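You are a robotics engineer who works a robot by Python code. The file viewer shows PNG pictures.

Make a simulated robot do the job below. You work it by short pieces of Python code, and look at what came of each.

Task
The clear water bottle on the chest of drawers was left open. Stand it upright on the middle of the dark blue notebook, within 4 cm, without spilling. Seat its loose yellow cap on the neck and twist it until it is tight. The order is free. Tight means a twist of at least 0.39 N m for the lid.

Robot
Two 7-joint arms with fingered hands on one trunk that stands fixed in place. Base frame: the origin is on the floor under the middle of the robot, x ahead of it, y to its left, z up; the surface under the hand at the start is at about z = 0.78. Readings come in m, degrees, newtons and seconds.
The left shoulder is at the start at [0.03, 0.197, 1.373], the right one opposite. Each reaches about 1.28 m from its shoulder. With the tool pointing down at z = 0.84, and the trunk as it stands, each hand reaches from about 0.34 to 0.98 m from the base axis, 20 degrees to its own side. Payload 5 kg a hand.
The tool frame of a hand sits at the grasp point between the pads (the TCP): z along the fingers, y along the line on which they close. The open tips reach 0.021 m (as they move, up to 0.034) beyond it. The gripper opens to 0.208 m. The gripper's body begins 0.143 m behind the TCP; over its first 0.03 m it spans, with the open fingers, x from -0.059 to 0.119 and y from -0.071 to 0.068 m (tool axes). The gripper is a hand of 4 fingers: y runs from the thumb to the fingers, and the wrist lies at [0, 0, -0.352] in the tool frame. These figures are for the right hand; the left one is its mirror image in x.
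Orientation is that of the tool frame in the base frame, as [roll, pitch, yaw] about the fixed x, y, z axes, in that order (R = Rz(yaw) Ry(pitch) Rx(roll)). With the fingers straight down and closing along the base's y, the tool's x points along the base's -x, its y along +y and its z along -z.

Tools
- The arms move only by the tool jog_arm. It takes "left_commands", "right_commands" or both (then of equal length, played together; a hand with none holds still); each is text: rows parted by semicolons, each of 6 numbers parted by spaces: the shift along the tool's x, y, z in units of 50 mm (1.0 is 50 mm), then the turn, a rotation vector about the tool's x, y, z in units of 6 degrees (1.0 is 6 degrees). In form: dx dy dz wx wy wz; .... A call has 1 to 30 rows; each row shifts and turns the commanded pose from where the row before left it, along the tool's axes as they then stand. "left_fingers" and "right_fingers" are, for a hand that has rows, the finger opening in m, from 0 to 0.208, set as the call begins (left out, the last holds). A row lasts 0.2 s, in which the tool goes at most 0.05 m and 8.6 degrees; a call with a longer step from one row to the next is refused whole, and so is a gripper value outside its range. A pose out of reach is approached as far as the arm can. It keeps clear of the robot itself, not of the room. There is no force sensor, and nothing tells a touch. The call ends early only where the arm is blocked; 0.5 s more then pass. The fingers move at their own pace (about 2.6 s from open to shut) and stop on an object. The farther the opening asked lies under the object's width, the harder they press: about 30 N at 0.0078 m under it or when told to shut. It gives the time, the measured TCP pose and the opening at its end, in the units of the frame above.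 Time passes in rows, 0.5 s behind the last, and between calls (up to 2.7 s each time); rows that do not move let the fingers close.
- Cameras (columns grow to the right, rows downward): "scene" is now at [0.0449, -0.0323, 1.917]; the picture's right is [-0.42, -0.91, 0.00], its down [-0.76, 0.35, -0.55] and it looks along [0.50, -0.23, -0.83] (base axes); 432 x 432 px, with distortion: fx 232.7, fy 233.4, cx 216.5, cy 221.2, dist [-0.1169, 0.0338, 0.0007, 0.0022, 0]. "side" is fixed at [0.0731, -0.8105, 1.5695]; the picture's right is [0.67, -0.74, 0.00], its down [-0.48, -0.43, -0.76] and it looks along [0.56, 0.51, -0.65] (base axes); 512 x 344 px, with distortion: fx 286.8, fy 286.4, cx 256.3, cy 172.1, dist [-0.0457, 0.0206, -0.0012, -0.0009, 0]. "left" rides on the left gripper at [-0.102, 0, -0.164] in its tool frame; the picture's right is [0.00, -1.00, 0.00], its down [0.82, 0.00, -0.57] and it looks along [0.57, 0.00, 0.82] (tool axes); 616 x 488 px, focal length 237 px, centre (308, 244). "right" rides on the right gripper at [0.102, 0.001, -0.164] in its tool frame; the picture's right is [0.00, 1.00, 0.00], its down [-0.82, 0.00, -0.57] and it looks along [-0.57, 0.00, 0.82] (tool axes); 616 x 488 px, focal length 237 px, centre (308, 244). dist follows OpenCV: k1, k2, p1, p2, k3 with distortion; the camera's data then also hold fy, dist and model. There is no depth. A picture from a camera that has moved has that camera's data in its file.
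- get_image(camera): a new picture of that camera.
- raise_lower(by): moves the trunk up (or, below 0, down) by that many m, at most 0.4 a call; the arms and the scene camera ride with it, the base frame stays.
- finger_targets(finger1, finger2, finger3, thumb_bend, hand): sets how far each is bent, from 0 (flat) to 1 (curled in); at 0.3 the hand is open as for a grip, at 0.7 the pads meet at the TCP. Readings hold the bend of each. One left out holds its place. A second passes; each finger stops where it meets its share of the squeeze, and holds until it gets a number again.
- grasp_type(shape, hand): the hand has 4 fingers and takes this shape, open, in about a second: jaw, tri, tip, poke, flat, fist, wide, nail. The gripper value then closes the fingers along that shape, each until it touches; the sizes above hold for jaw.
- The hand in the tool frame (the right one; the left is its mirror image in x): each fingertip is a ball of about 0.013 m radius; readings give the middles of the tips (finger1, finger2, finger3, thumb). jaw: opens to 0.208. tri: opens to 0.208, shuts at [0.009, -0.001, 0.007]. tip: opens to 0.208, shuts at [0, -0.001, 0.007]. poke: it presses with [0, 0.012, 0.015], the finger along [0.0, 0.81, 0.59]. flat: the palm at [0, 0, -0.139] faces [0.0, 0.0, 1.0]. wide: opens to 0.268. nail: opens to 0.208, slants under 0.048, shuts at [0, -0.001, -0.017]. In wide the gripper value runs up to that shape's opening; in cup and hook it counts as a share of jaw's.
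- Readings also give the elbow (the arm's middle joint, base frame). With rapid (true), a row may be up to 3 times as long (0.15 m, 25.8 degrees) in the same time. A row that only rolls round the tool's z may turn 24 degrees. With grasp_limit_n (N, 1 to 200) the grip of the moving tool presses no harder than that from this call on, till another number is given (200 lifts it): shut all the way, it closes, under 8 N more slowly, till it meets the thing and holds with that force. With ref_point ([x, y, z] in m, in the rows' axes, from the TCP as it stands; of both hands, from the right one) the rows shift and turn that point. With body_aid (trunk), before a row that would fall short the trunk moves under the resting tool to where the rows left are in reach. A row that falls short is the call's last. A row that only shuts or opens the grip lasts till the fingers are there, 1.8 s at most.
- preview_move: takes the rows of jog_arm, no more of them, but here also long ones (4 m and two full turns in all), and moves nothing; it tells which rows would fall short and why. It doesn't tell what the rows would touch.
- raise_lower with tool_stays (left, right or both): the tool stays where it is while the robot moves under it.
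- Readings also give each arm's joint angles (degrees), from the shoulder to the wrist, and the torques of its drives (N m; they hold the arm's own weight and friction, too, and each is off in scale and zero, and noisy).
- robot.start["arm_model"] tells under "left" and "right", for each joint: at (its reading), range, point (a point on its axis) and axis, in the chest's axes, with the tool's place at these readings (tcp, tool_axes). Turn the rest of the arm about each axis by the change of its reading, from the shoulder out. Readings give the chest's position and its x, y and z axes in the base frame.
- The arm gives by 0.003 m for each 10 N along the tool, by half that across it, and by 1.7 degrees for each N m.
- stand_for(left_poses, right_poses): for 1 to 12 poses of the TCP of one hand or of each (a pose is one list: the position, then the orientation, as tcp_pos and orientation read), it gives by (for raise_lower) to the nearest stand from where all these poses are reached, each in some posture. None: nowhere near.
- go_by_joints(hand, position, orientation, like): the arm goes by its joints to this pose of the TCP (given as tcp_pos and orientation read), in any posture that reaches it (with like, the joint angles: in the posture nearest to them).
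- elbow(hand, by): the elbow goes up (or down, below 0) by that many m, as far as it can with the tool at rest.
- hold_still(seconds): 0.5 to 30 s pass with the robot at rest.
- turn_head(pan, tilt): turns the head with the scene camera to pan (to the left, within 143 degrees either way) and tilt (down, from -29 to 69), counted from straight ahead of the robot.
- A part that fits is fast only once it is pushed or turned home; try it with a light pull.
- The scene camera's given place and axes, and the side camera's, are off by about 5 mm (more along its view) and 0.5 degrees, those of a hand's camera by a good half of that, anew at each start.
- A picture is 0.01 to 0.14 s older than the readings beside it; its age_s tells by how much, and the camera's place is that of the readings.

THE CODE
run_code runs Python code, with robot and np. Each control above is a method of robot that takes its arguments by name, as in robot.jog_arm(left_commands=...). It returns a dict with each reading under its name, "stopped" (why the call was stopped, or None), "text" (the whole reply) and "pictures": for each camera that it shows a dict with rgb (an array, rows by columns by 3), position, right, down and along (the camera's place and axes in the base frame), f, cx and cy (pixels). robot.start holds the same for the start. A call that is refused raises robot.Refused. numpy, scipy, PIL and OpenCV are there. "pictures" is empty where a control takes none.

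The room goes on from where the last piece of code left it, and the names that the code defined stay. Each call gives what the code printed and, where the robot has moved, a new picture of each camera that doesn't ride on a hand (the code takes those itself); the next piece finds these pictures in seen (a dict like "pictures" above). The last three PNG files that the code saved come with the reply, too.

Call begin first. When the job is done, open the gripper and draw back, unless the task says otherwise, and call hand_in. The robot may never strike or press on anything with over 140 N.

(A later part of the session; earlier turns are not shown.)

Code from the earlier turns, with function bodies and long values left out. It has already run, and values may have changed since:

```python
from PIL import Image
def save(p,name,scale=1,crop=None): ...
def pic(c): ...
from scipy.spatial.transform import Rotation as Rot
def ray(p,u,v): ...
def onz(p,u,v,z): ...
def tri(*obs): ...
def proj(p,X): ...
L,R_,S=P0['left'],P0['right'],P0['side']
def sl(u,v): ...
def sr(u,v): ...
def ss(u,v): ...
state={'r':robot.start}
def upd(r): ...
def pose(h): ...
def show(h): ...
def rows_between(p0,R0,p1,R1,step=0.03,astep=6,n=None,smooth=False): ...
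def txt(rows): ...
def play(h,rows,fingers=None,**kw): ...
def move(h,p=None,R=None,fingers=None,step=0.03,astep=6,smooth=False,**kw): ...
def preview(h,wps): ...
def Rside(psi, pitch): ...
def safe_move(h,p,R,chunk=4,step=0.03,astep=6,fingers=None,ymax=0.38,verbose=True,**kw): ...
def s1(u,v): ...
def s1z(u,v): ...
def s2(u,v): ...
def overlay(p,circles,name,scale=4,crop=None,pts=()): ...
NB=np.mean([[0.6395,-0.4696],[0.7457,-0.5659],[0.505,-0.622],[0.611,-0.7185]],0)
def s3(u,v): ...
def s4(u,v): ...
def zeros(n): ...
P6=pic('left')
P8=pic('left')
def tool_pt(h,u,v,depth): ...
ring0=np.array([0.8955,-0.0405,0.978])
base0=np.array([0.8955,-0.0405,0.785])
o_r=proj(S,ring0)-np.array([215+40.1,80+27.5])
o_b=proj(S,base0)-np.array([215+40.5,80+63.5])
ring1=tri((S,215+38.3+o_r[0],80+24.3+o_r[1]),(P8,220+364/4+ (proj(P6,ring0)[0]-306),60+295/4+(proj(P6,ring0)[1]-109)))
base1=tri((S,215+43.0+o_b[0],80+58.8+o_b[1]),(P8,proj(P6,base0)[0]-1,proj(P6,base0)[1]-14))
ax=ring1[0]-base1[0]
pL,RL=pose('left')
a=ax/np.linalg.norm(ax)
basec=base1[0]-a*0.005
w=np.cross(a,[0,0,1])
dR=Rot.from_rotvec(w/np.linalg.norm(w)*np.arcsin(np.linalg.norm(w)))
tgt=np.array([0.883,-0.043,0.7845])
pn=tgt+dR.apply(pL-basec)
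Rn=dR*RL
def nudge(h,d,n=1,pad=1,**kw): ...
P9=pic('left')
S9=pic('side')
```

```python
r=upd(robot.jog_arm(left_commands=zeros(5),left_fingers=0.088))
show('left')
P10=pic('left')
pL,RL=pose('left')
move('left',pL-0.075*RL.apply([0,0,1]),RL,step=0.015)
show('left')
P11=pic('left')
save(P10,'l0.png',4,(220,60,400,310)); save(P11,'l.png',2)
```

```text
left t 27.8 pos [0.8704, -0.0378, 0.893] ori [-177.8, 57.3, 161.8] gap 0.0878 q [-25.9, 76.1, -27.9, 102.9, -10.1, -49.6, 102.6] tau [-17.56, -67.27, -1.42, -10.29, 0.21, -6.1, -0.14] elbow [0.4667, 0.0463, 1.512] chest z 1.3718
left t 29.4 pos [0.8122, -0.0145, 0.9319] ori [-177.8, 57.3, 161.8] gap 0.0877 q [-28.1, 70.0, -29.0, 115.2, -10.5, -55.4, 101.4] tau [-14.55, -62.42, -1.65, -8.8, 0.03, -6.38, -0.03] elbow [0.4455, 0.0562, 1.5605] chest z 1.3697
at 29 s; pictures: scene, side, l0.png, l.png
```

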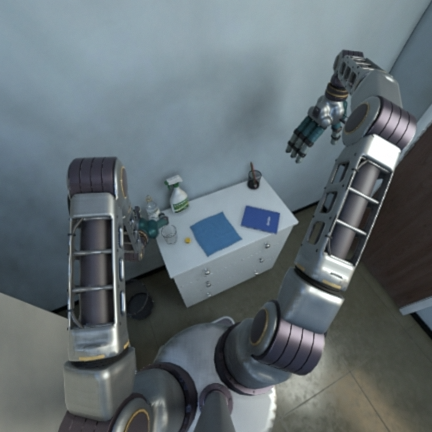

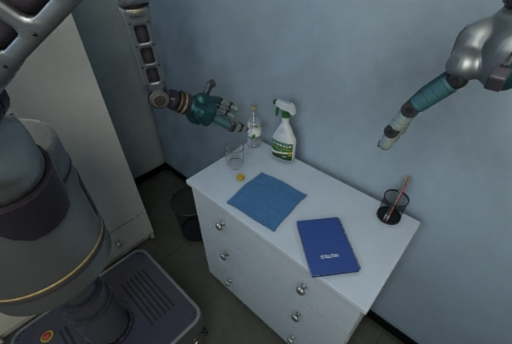

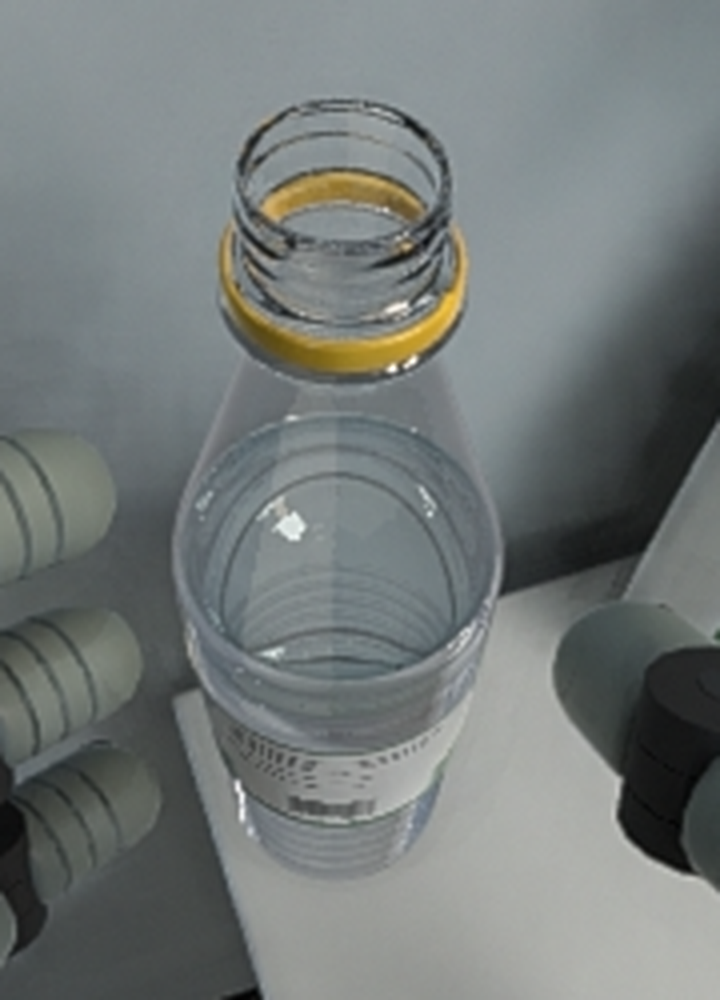

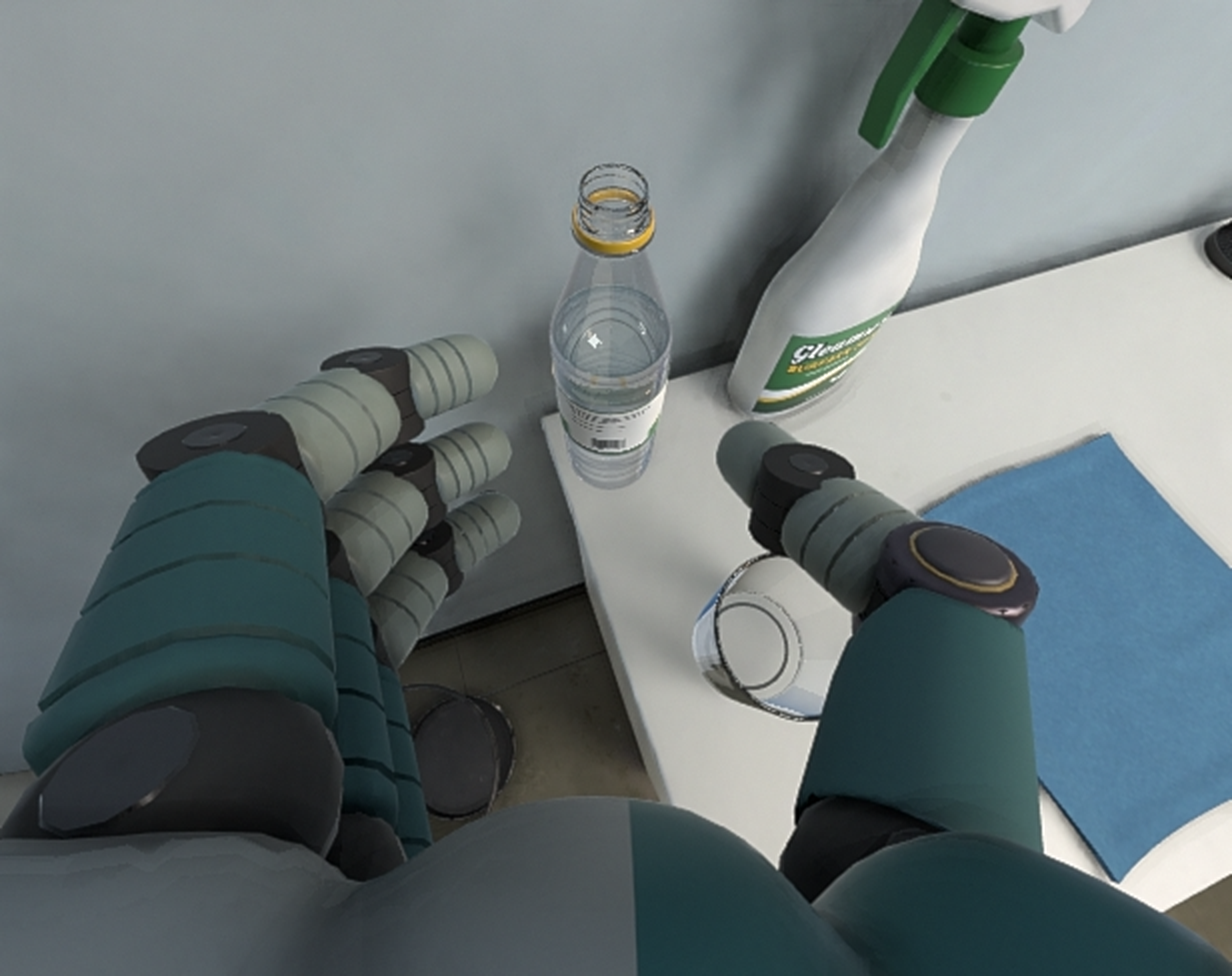

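```python
b=tri((P10,220+344/4,60+176/4),(P11,614/2,189/2)); print(b, onz(P10,220+344/4,60+176/4,0.992), onz(P11,614/2,189/2,0.992))
print('pencil tip',tri(s2(1109,219),sr(386,511)))
B1=np.array([0.884,-0.042])
Rg=Rside(-45,8); zg=Rg.apply([0,0,1])
pre=np.array([B1[0],B1[1],0.915])-0.09*zg
G=np.array([B1[0],B1[1],0.876])-0.004*zg
preview('left',[(pre,Rg),(G-0.09*zg,Rg),(G,Rg),(G+[-0.02,0,0.14],Rg),([0.72,-0.2,1.02],Rside(-50,8)),([NB[0],NB[1],0.95],Rside(-60,8)),([NB[0],NB[1],0.888],Rside(-60,8))])
safe_move('left',pre,Rg,step=0.02,astep=4)
show('left')
P12=pic('left'); save(P12,'l.png',2)
save(pic('side'),'s.png',5,(150,70,330,210))
```

```text
(array([ 0.8586, -0.0302,  1.0144]), array([0.0009, 0.0009])) [ 0.8869 -0.0398  0.992 ] [ 0.8877 -0.0421  0.992 ]
pencil tip (array([ 0.9475, -0.6996,  0.9283]), array([0.0025, 0.0025]))
every row is in reach
left fingertips at the last pose, as now bent (base frame): [[0.682, -0.577, 0.925], [0.68, -0.573, 0.889], [0.677, -0.569, 0.852], [0.578, -0.629, 0.89]]
[0.8164, 0.0009, 0.931] [0.4833, 0.1058, 1.5036] [-18.3, 75.1, -30.8, 111.2, -26.6, -73.2, 101.3]
[0.8205, 0.0175, 0.9294] [0.5047, 0.1536, 1.428] [-10.0, 81.0, -33.8, 101.3, -40.1, -87.3, 101.7]
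[0.8214, 0.0205, 0.9262] [0.5092, 0.1648, 1.4058] [-7.8, 82.8, -34.1, 97.8, -42.8, -90.1, 101.7]
left t 33.1 pos [0.8214, 0.0205, 0.9262] ori [-177.9, 81.9, 137.2] gap 0.0878 q [-7.8, 82.8, -34.1, 97.8, -42.8, -90.1, 101.7] tau [-17.12, -66.68, -1.66, -6.58, 0.41, -7.42, -0.15] elbow [0.5092, 0.1648, 1.4058] chest z 1.3673
at 33 s; pictures: scene, side, l.png, s.png
```

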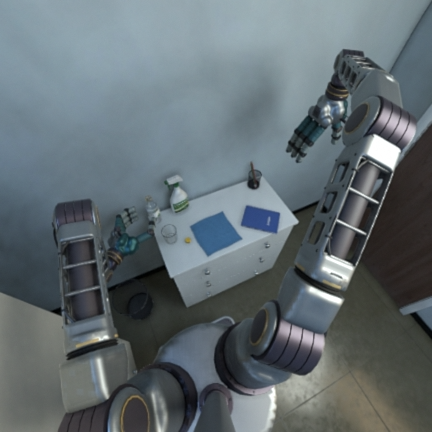

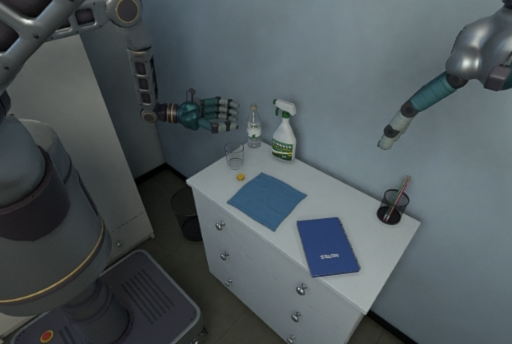

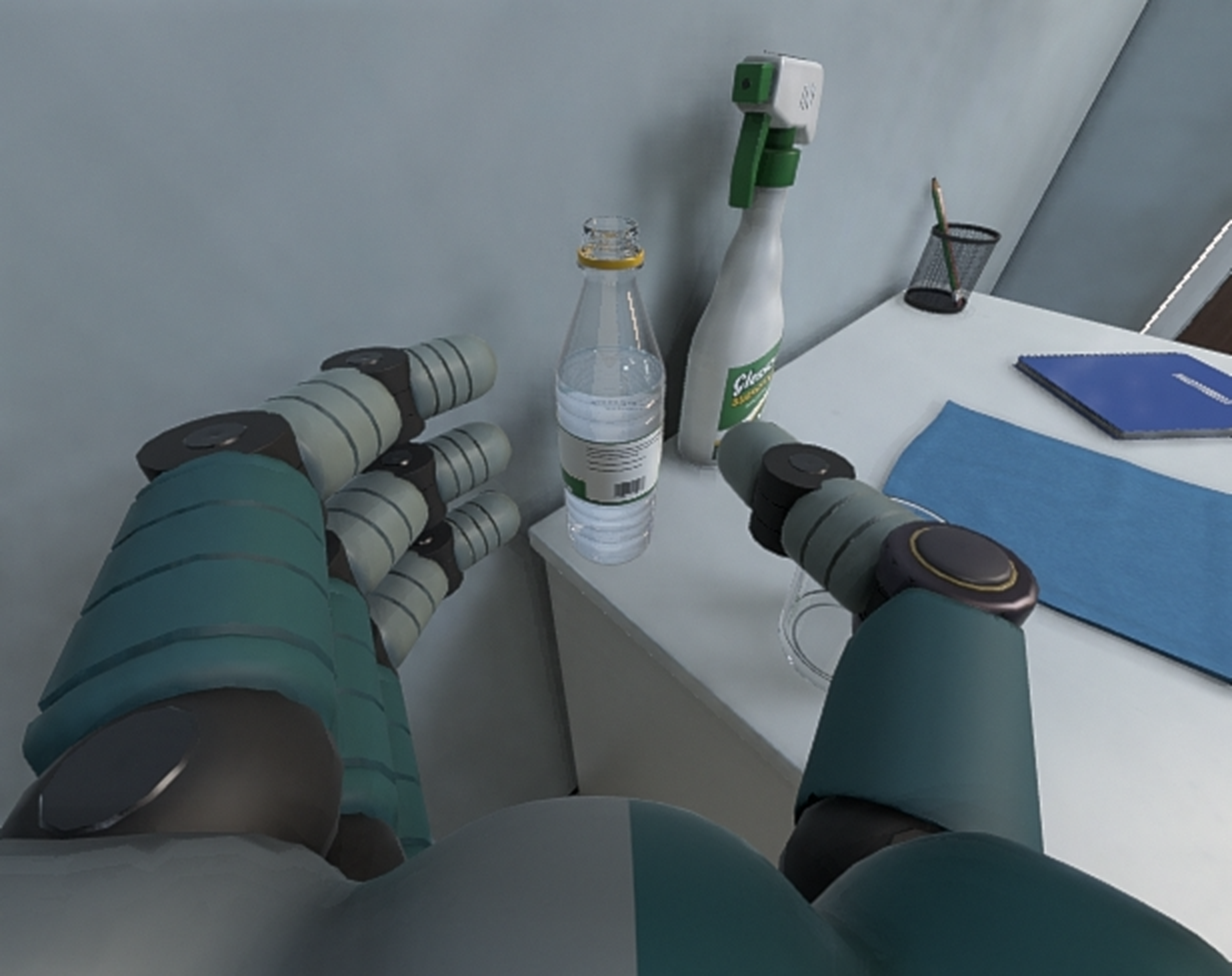

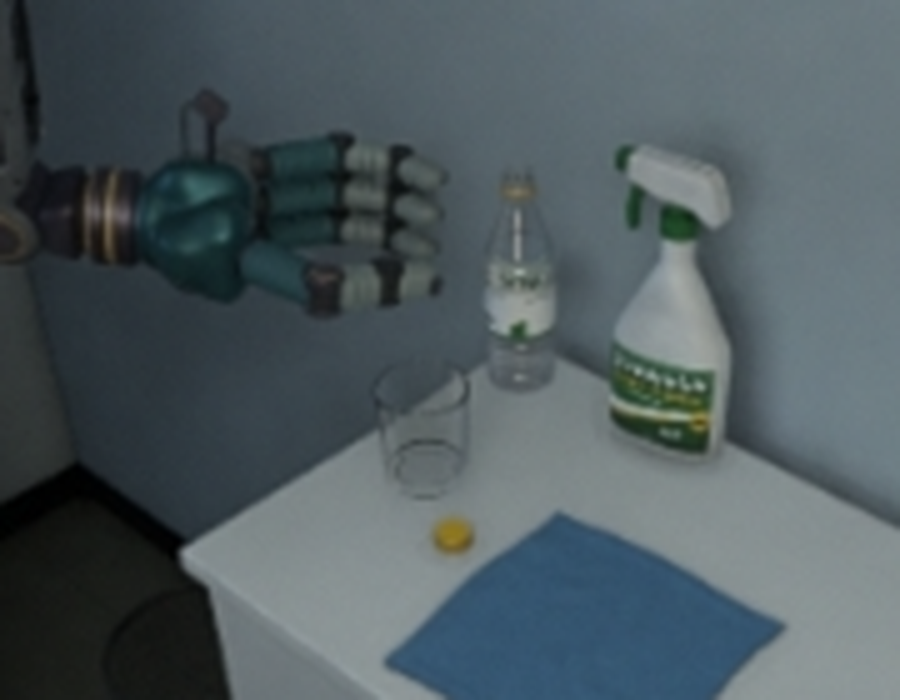

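```python
b=tri((P10,220+344/4,60+176/4),(P11,614/2,189/2),(P12,611/2,224/2)); print(b)
B1=b[0][:2].copy(); B1[0]-=0.0005
Rg=Rside(-47,9)*Rot.from_euler('z',-4,degrees=True); zg=Rg.apply([0,0,1])
G=np.array([B1[0],B1[1],0.878])-0.005*zg
move('left',G-0.075*zg+[0,0,0.005],Rg,step=0.015,fingers=0.082)
show('left')
move('left',G-0.035*zg+[0,0,0.002],Rg,step=0.012)
show('left')
P13=pic('left'); save(P13,'l.png',2)
save(pic('side'),'s.png',5,(150,70,330,210))
```

```text
(array([ 0.8871, -0.0408,  0.9922]), array([0.001 , 0.0011, 0.0001]))
left t 34.2 pos [0.8328, 0.0168, 0.8967] ori [-157.7, 80.3, 155.5] gap 0.0819 q [-6.0, 85.6, -34.1, 91.8, -45.2, -87.9, 106.7] tau [-16.48, -68.13, -2.16, -8.23, 0.51, -7.26, -0.07] elbow [0.5115, 0.1743, 1.3807] chest z 1.3669
left t 36.2 pos [0.8602, -0.0116, 0.8881] ori [-155.3, 80.1, 158.1] gap 0.0825 q [-6.9, 87.7, -32.7, 86.9, -43.2, -84.2, 108.7] tau [-16.68, -68.35, -1.2, -8.45, 0.64, -6.91, -0.07] elbow [0.5101, 0.1591, 1.366] chest z 1.3703
at 36 s; pictures: scene, side, l.png, s.png
```

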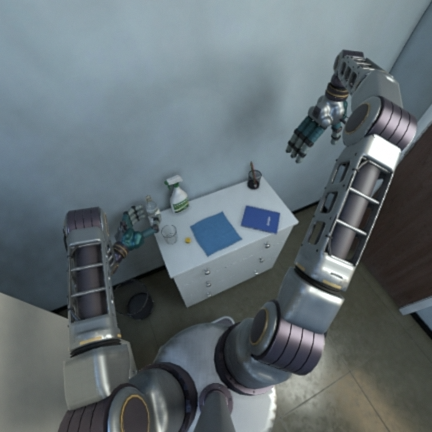

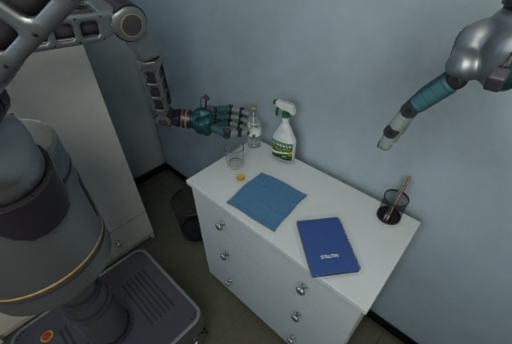

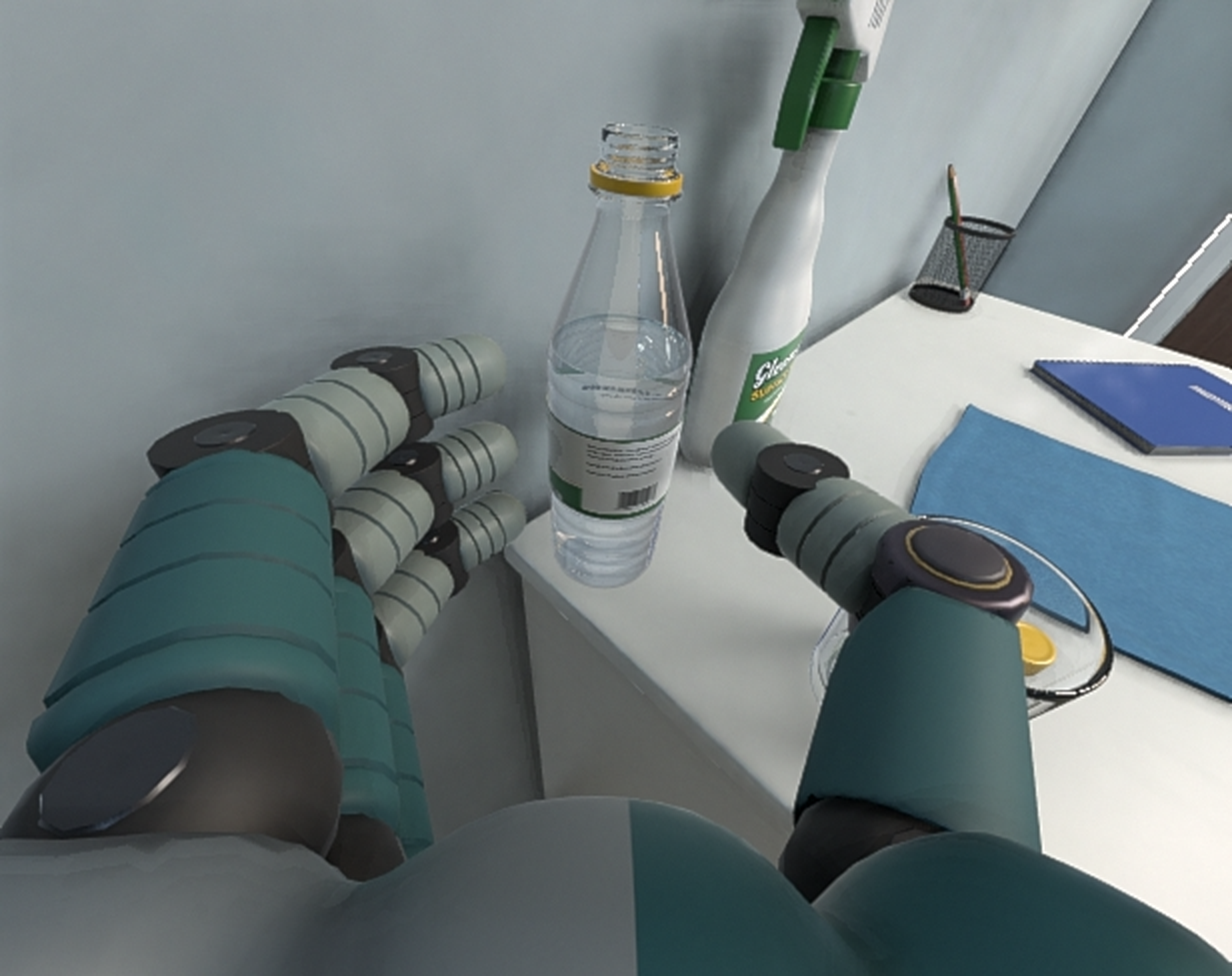

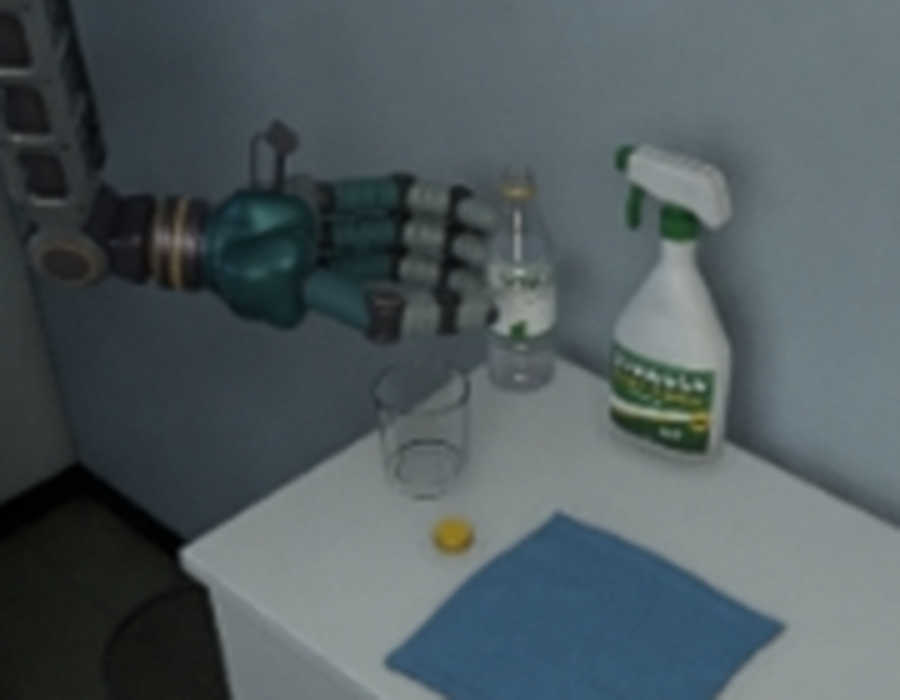

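```python
b=tri((P10,220+344/4,60+176/4),(P11,614/2,189/2),(P12,611/2,224/2),(P13,641/2,130/2)); print(b)
move('left',G-0.015*zg,Rg,step=0.008); show('left')
move('left',G,Rg,step=0.006); show('left')
print(state['r']['left_fingertips'])
P14=pic('left'); save(P14,'l.png',2)
save(pic('side'),'s.png',5,(150,70,330,210))
```

```text
(array([ 0.8865, -0.0406,  0.9925]), array([0.001 , 0.0011, 0.0004, 0.0004]))
left t 37.0 pos [0.8717, -0.026, 0.8798] ori [-155.3, 80.1, 158.0] gap 0.0825 q [-7.0, 88.9, -31.8, 84.1, -42.8, -82.2, 109.3] tau [-17.05, -70.24, -1.31, -10.27, 0.65, -7.14, -0.17] elbow [0.5076, 0.1541, 1.3597] chest z 1.3705
left t 37.9 pos [0.8825, -0.0382, 0.8783] ori [-158.0, 80.1, 155.2] gap 0.0825 q [-7.3, 89.4, -31.3, 82.2, -42.5, -80.5, 109.6] tau [-17.74, -71.05, -1.04, -10.09, 0.65, -6.99, -0.08] elbow [0.5092, 0.1491, 1.3584] chest z 1.3705
[[-0.0363, 0.0549, 0.0085], [0.001, 0.0542, 0.0091], [0.0367, 0.0545, 0.0084], [-0.0002, -0.0559, 0.0051]]
at 38 s; pictures: scene, side, l.png, s.png
```

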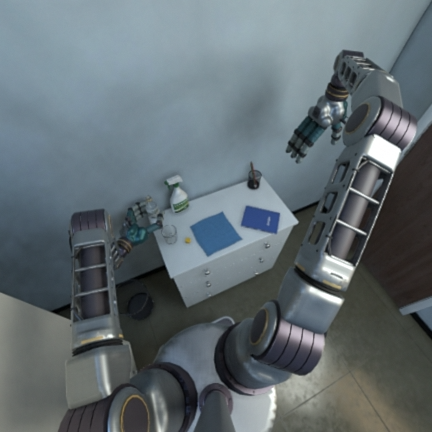

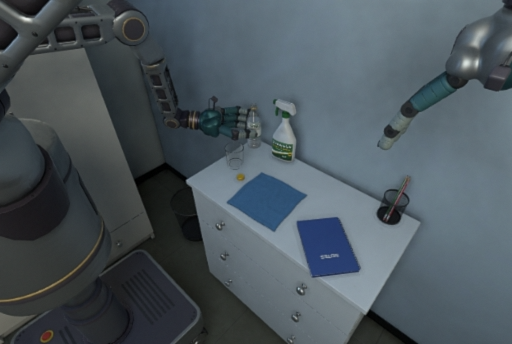

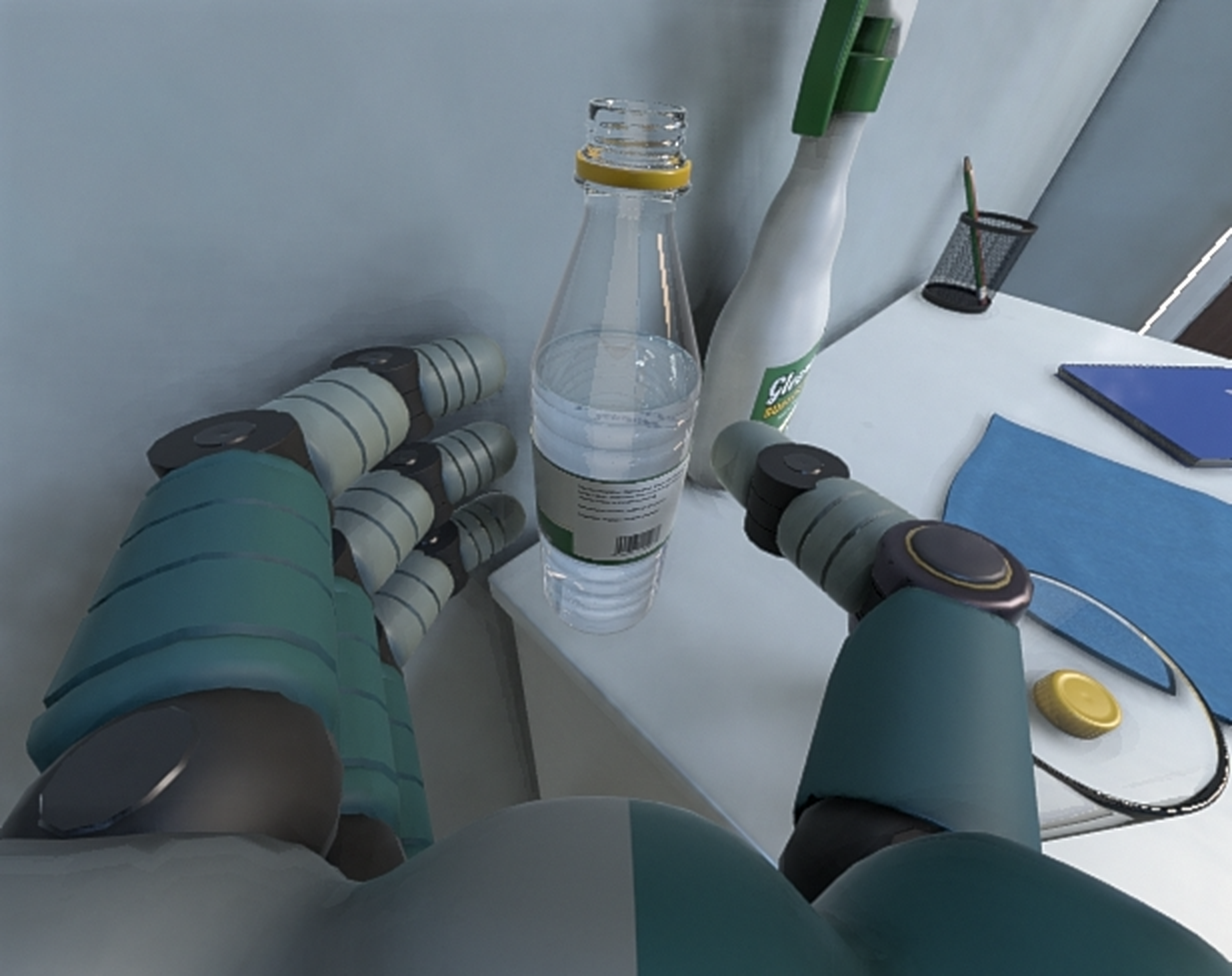

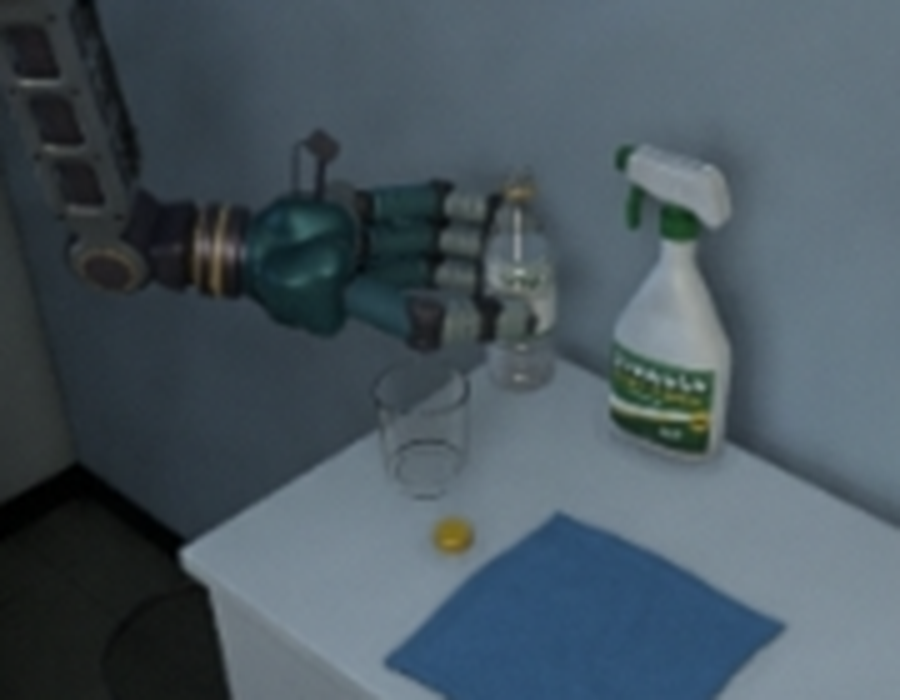

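```python
r=upd(robot.jog_arm(left_commands=zeros(8),left_fingers=0.0,grasp_limit_n=26))
show('left'); print(r['left_fingertips'],r['left_bend'])
P15=pic('left')
pG,RG=pose('left')
r=nudge('left',[-0.002,0,0.012],n=4,pad=2)
show('left'); print(r['left_fingertips'],r['left_bend'])
P16=pic('left')
def sidebyside(ps,name,scale,crop):
    ims=[Image.fromarray(np.asarray(p['rgb']).astype(np.uint8)).crop(crop) for p in ps]
    w,h=ims[0].size
    out=Image.new('RGB',(w*len(ims),h))
    for i,im in enumerate(ims): out.paste(im,(i*w,0))
    out.resize((int(out.width*scale),int(out.height*scale)),Image.LANCZOS).save(name)
sidebyside([P14,P15,P16],'l.png',3,(230,30,390,330))
```

```text
left t 40.5 pos [0.8822, -0.0378, 0.8783] ori [-158.2, 79.9, 155.2] gap 0.0573 q [-7.4, 89.3, -31.3, 82.4, -42.4, -80.4, 109.5] tau [-16.92, -70.34, -1.37, -11.78, 0.64, -7.13, -0.17] elbow [0.5105, 0.1515, 1.3563] chest z 1.3705
[[-0.0373, 0.0378, 0.0077], [-0.0001, 0.0402, 0.0078], [0.037, 0.0418, 0.0089], [0.0, -0.0429, 0.0049]] [0.61, 0.59, 0.59, 0.59]
left t 41.8 pos [0.8807, -0.0387, 0.8903] ori [-158.5, 79.9, 155.0] gap 0.0571 q [-8.0, 87.8, -31.2, 84.2, -42.6, -80.4, 109.3] tau [-18.8, -74.41, -0.43, -12.59, 0.74, -9.14, -0.06] elbow [0.5095, 0.1487, 1.3685] chest z 1.3705
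[[-0.0373, 0.0378, 0.0077], [-0.0001, 0.0402, 0.0078], [0.037, 0.0418, 0.0089], [0.0, -0.0429, 0.0049]] [0.61, 0.59, 0.59, 0.59]
at 42 s; pictures: scene, side, l.png
```

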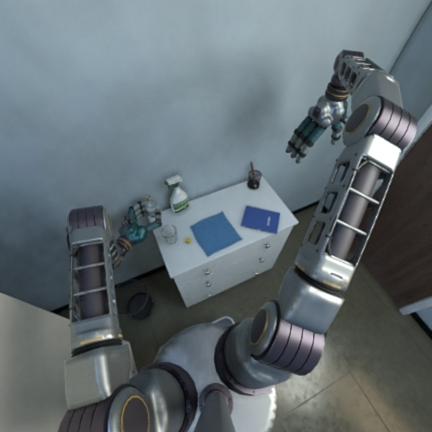

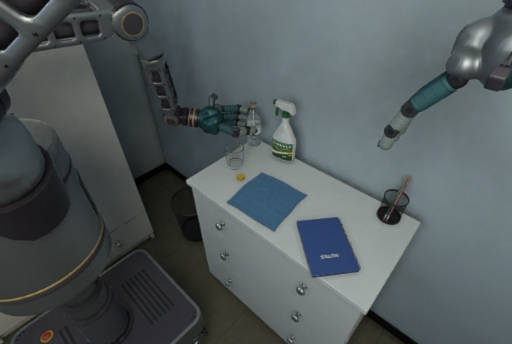

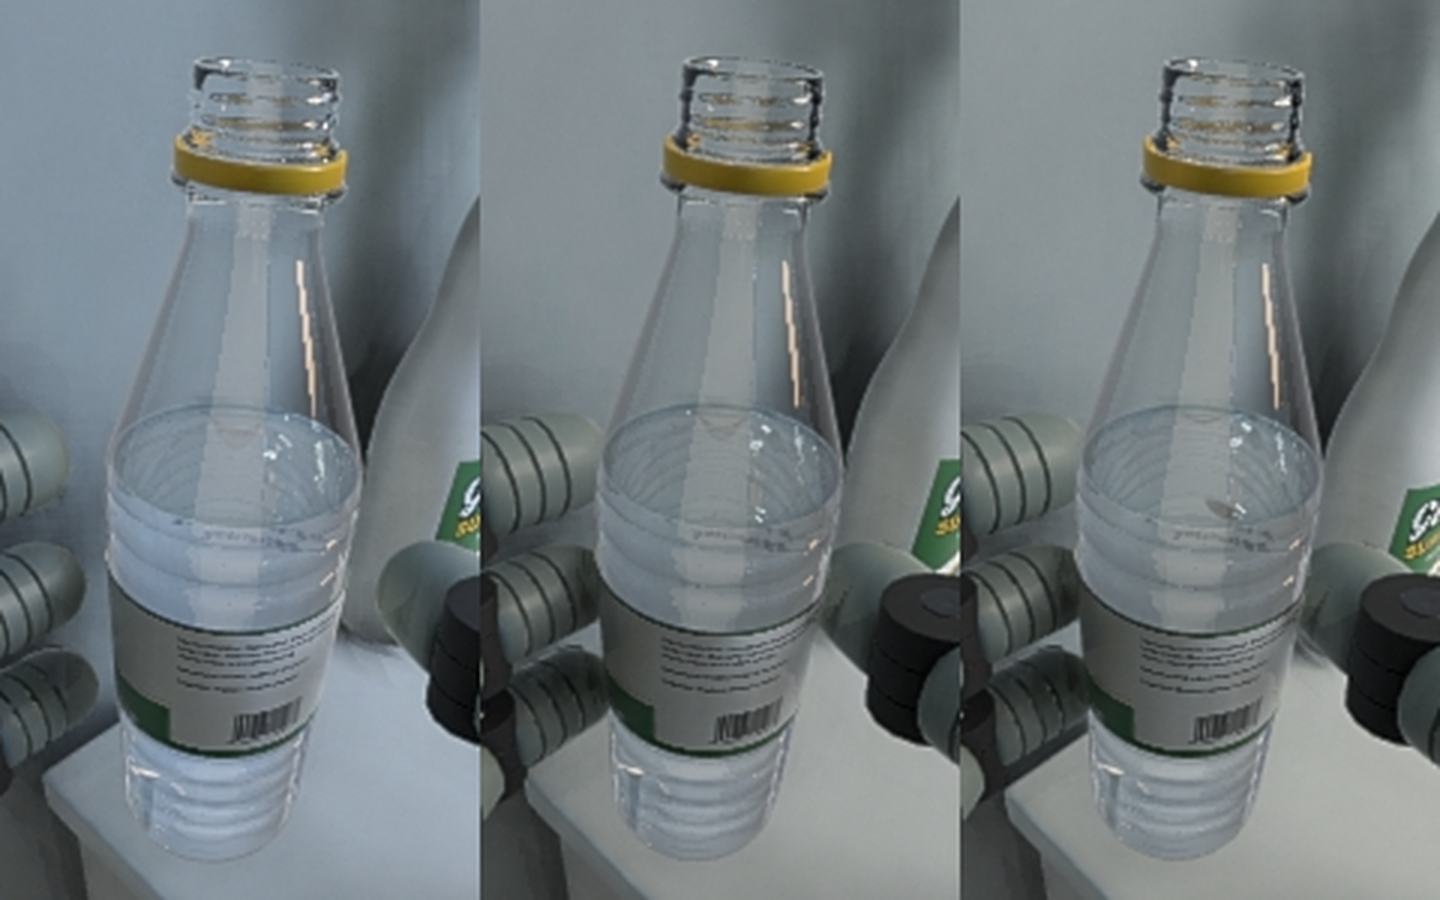

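```python
move('left',[0.865,-0.032,1.005],Rg,step=0.02,smooth=True); show('left')
P17=pic('left')
move('left',[0.76,-0.11,1.005],Rg,step=0.025,smooth=True); show('left')
P18=pic('left')
sidebyside([P16,P17,P18],'l.png',3,(230,30,390,330))
Q1=pic('right'); save(Q1,'r.png',2)
```

```text
left t 44.0 pos [0.8654, -0.0303, 1.0066] ori [-153.9, 80.1, 159.1] gap 0.0569 q [-13.3, 75.3, -33.2, 98.1, -45.1, -82.3, 110.4] tau [-18.43, -71.99, -1.47, -11.77, 0.79, -9.2, -0.11] elbow [0.4974, 0.1451, 1.4769] chest z 1.3682
left t 46.3 pos [0.7611, -0.1101, 1.0034] ori [-157.3, 80.7, 156.2] gap 0.0569 q [-19.9, 75.4, -28.5, 112.9, -36.5, -88.1, 98.6] tau [-17.27, -66.23, -0.17, -7.93, -0.07, -9.44, -0.25] elbow [0.48, 0.0906, 1.4987] chest z 1.3694
at 46 s; pictures: scene, side, l.png, r.png
```

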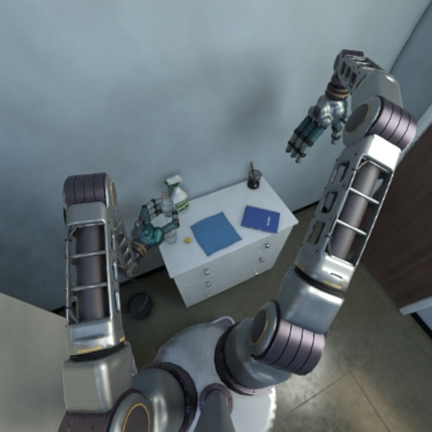

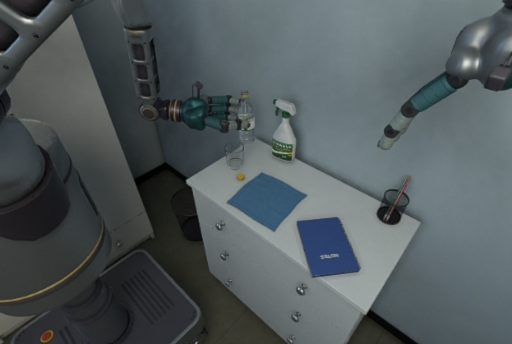

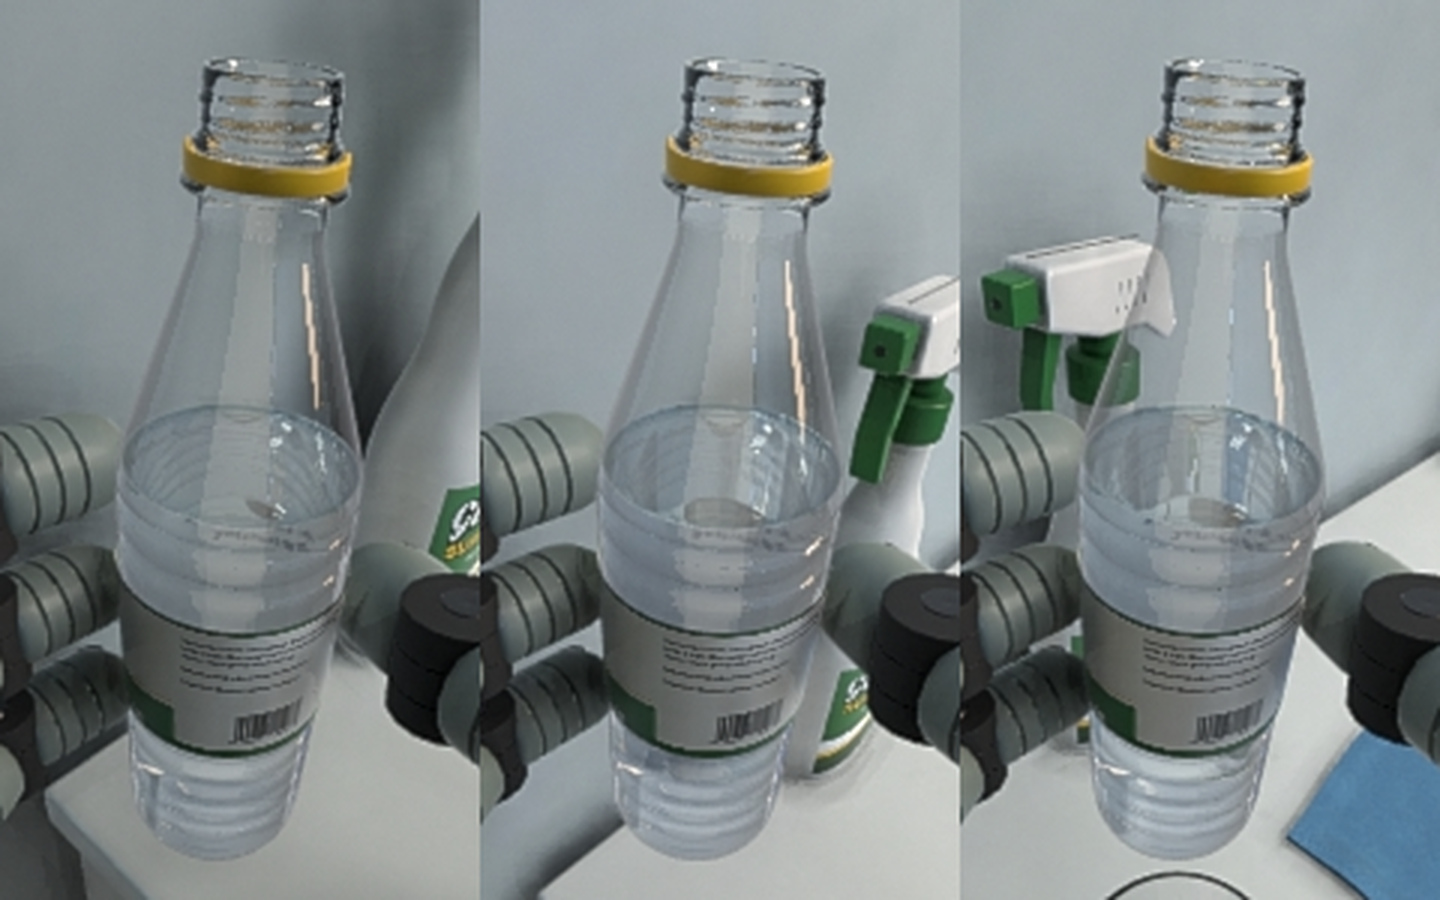

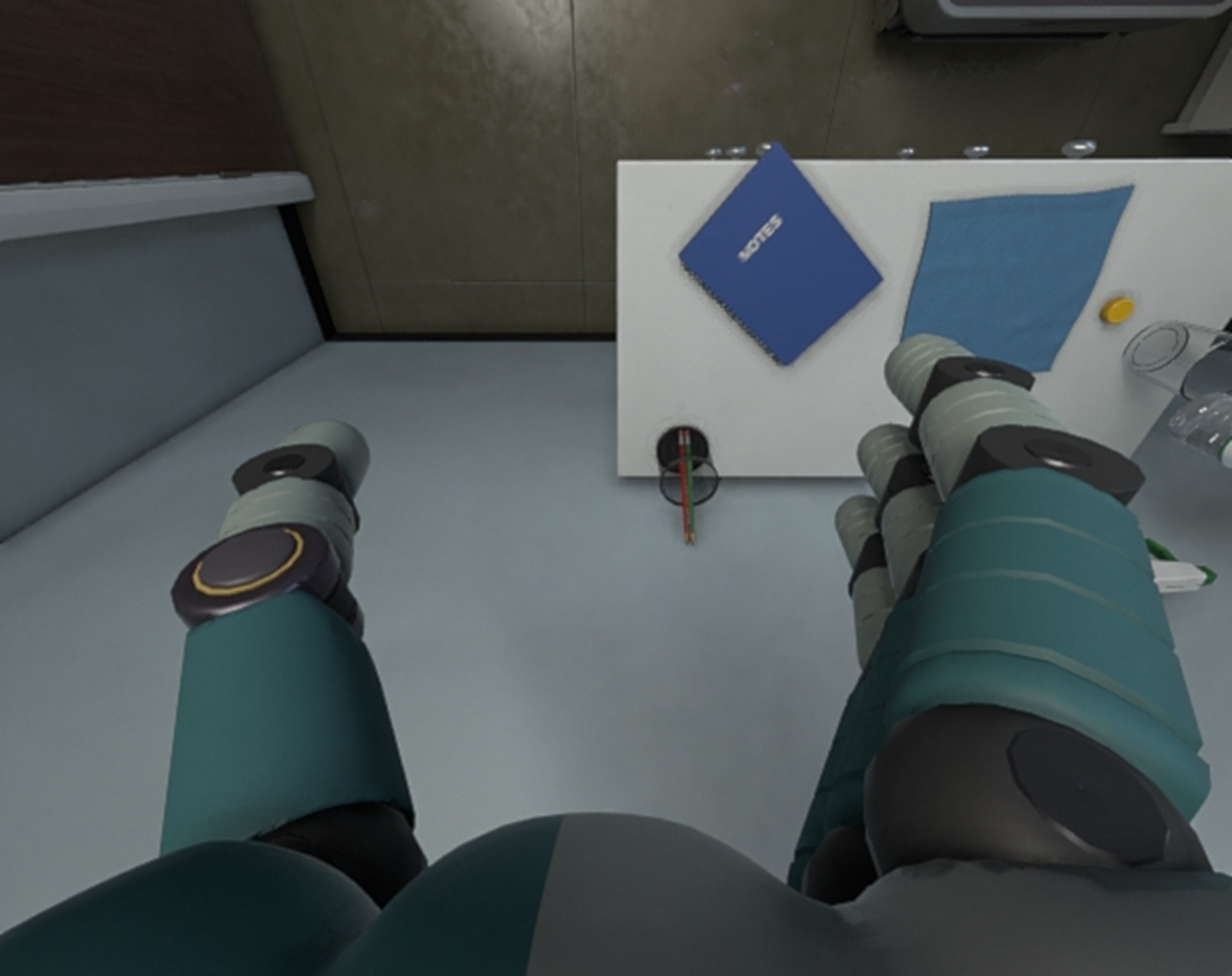

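```python
def q1(u,v): return (Q1,u/2,v/2)
cs=[tri(q1(883,279),sr(577,191),sl(1117,368)),tri(q1(776,141),sr(388,4),sl(1177,468)),tri(q1(679,256),sr(323,160)),tri(q1(786,365),sr(499,301),s1(1135,364))]
for c in cs: print(c)
NBc=np.mean([c[0] for c in cs],0); print(NBc)
print('cap',tri(q1(1120,308),sr(869,229),sl(870,335),s1z(711,1252)))
def Rhold(psi): return Rside(psi,9)*Rot.from_euler('z',-4,degrees=True)
Rp=Rhold(-65)
off=np.array([0.8865,-0.0406,0.878])-pG
offn=Rot.from_euler('z',-65+47,degrees=True).apply(off); print(off,offn)
Tp=np.array([NBc[0],NBc[1],0.878+0.013])-offn
preview('left',[([0.69,-0.3,1.0],Rhold(-55)),(Tp+[0,0,0.06],Rp),(Tp,Rp)])
move('left',[0.69,-0.3,1.0],Rhold(-55),step=0.03,smooth=True); show('left')
```

```text
(array([ 0.6402, -0.47  ,  0.7929]), array([0.0005, 0.0005, 0.0005]))
(array([ 0.5031, -0.6278,  0.7978]), array([0.0021, 0.0035, 0.0021]))
(array([ 0.6137, -0.7234,  0.7895]), array([0.0005, 0.0005]))
(array([ 0.7475, -0.5669,  0.7921]), array([0.0025, 0.0015, 0.0032]))
[ 0.6261 -0.597   0.7931]
cap (array([ 0.6763, -0.1596,  0.7947]), array([0.0008, 0.0006, 0.0031, 0.0022]))
[ 0.0043 -0.0028 -0.0003] [ 0.0032 -0.004  -0.0003]
every row is in reach
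left fingertips at the last pose, as now bent (base frame): [[0.663, -0.588, 0.924], [0.661, -0.583, 0.887], [0.658, -0.578, 0.851], [0.585, -0.616, 0.894]]
left t 49.6 pos [0.6895, -0.2996, 0.9994] ori [-156.8, 80.1, 148.7] gap 0.0569 q [-30.9, 78.8, -19.6, 111.4, -29.6, -82.3, 94.6] tau [-15.66, -69.45, 1.91, -9.48, -0.44, -9.39, 0.02] elbow [0.447, -0.0055, 1.5018] chest z 1.3714
at 50 s; pictures: scene, side
```

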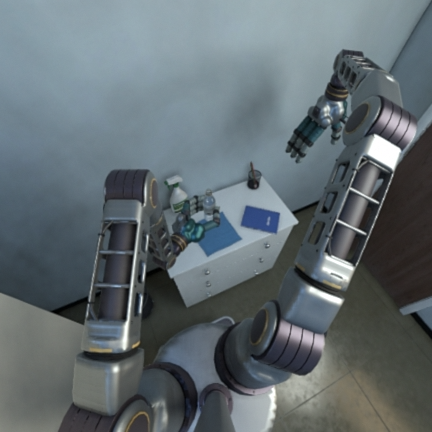

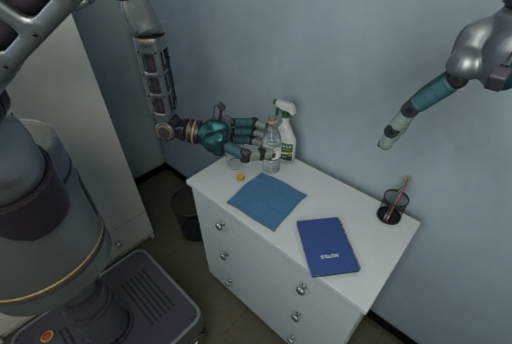

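```python
move('left',Tp+[0,0,0.07],Rp,step=0.03,smooth=True); show('left')
move('left',Tp+[0,0,0.015],Rp,step=0.015,smooth=True); show('left')
P19=pic('left'); save(P19,'l.png',2)
Q2=pic('right'); save(Q2,'r.png',4,(300,50,560,250))
```

```text
left t 53.3 pos [0.6201, -0.5927, 0.9631] ori [-155.3, 80.1, 139.8] gap 0.0569 q [-43.9, 91.4, -8.8, 86.0, -22.5, -64.0, 95.0] tau [-14.25, -80.81, 4.02, -15.26, -0.36, -9.36, -0.08] elbow [0.3788, -0.1292, 1.4342] chest z 1.3692
left t 54.9 pos [0.6238, -0.5924, 0.9049] ori [-155.0, 80.2, 140.2] gap 0.0569 q [-42.0, 98.7, -9.2, 78.7, -23.4, -64.4, 95.3] tau [-14.47, -81.06, 4.44, -14.92, -0.34, -9.42, -0.13] elbow [0.3803, -0.1323, 1.3723] chest z 1.3748
at 55 s; pictures: scene, side, l.png, r.png
```

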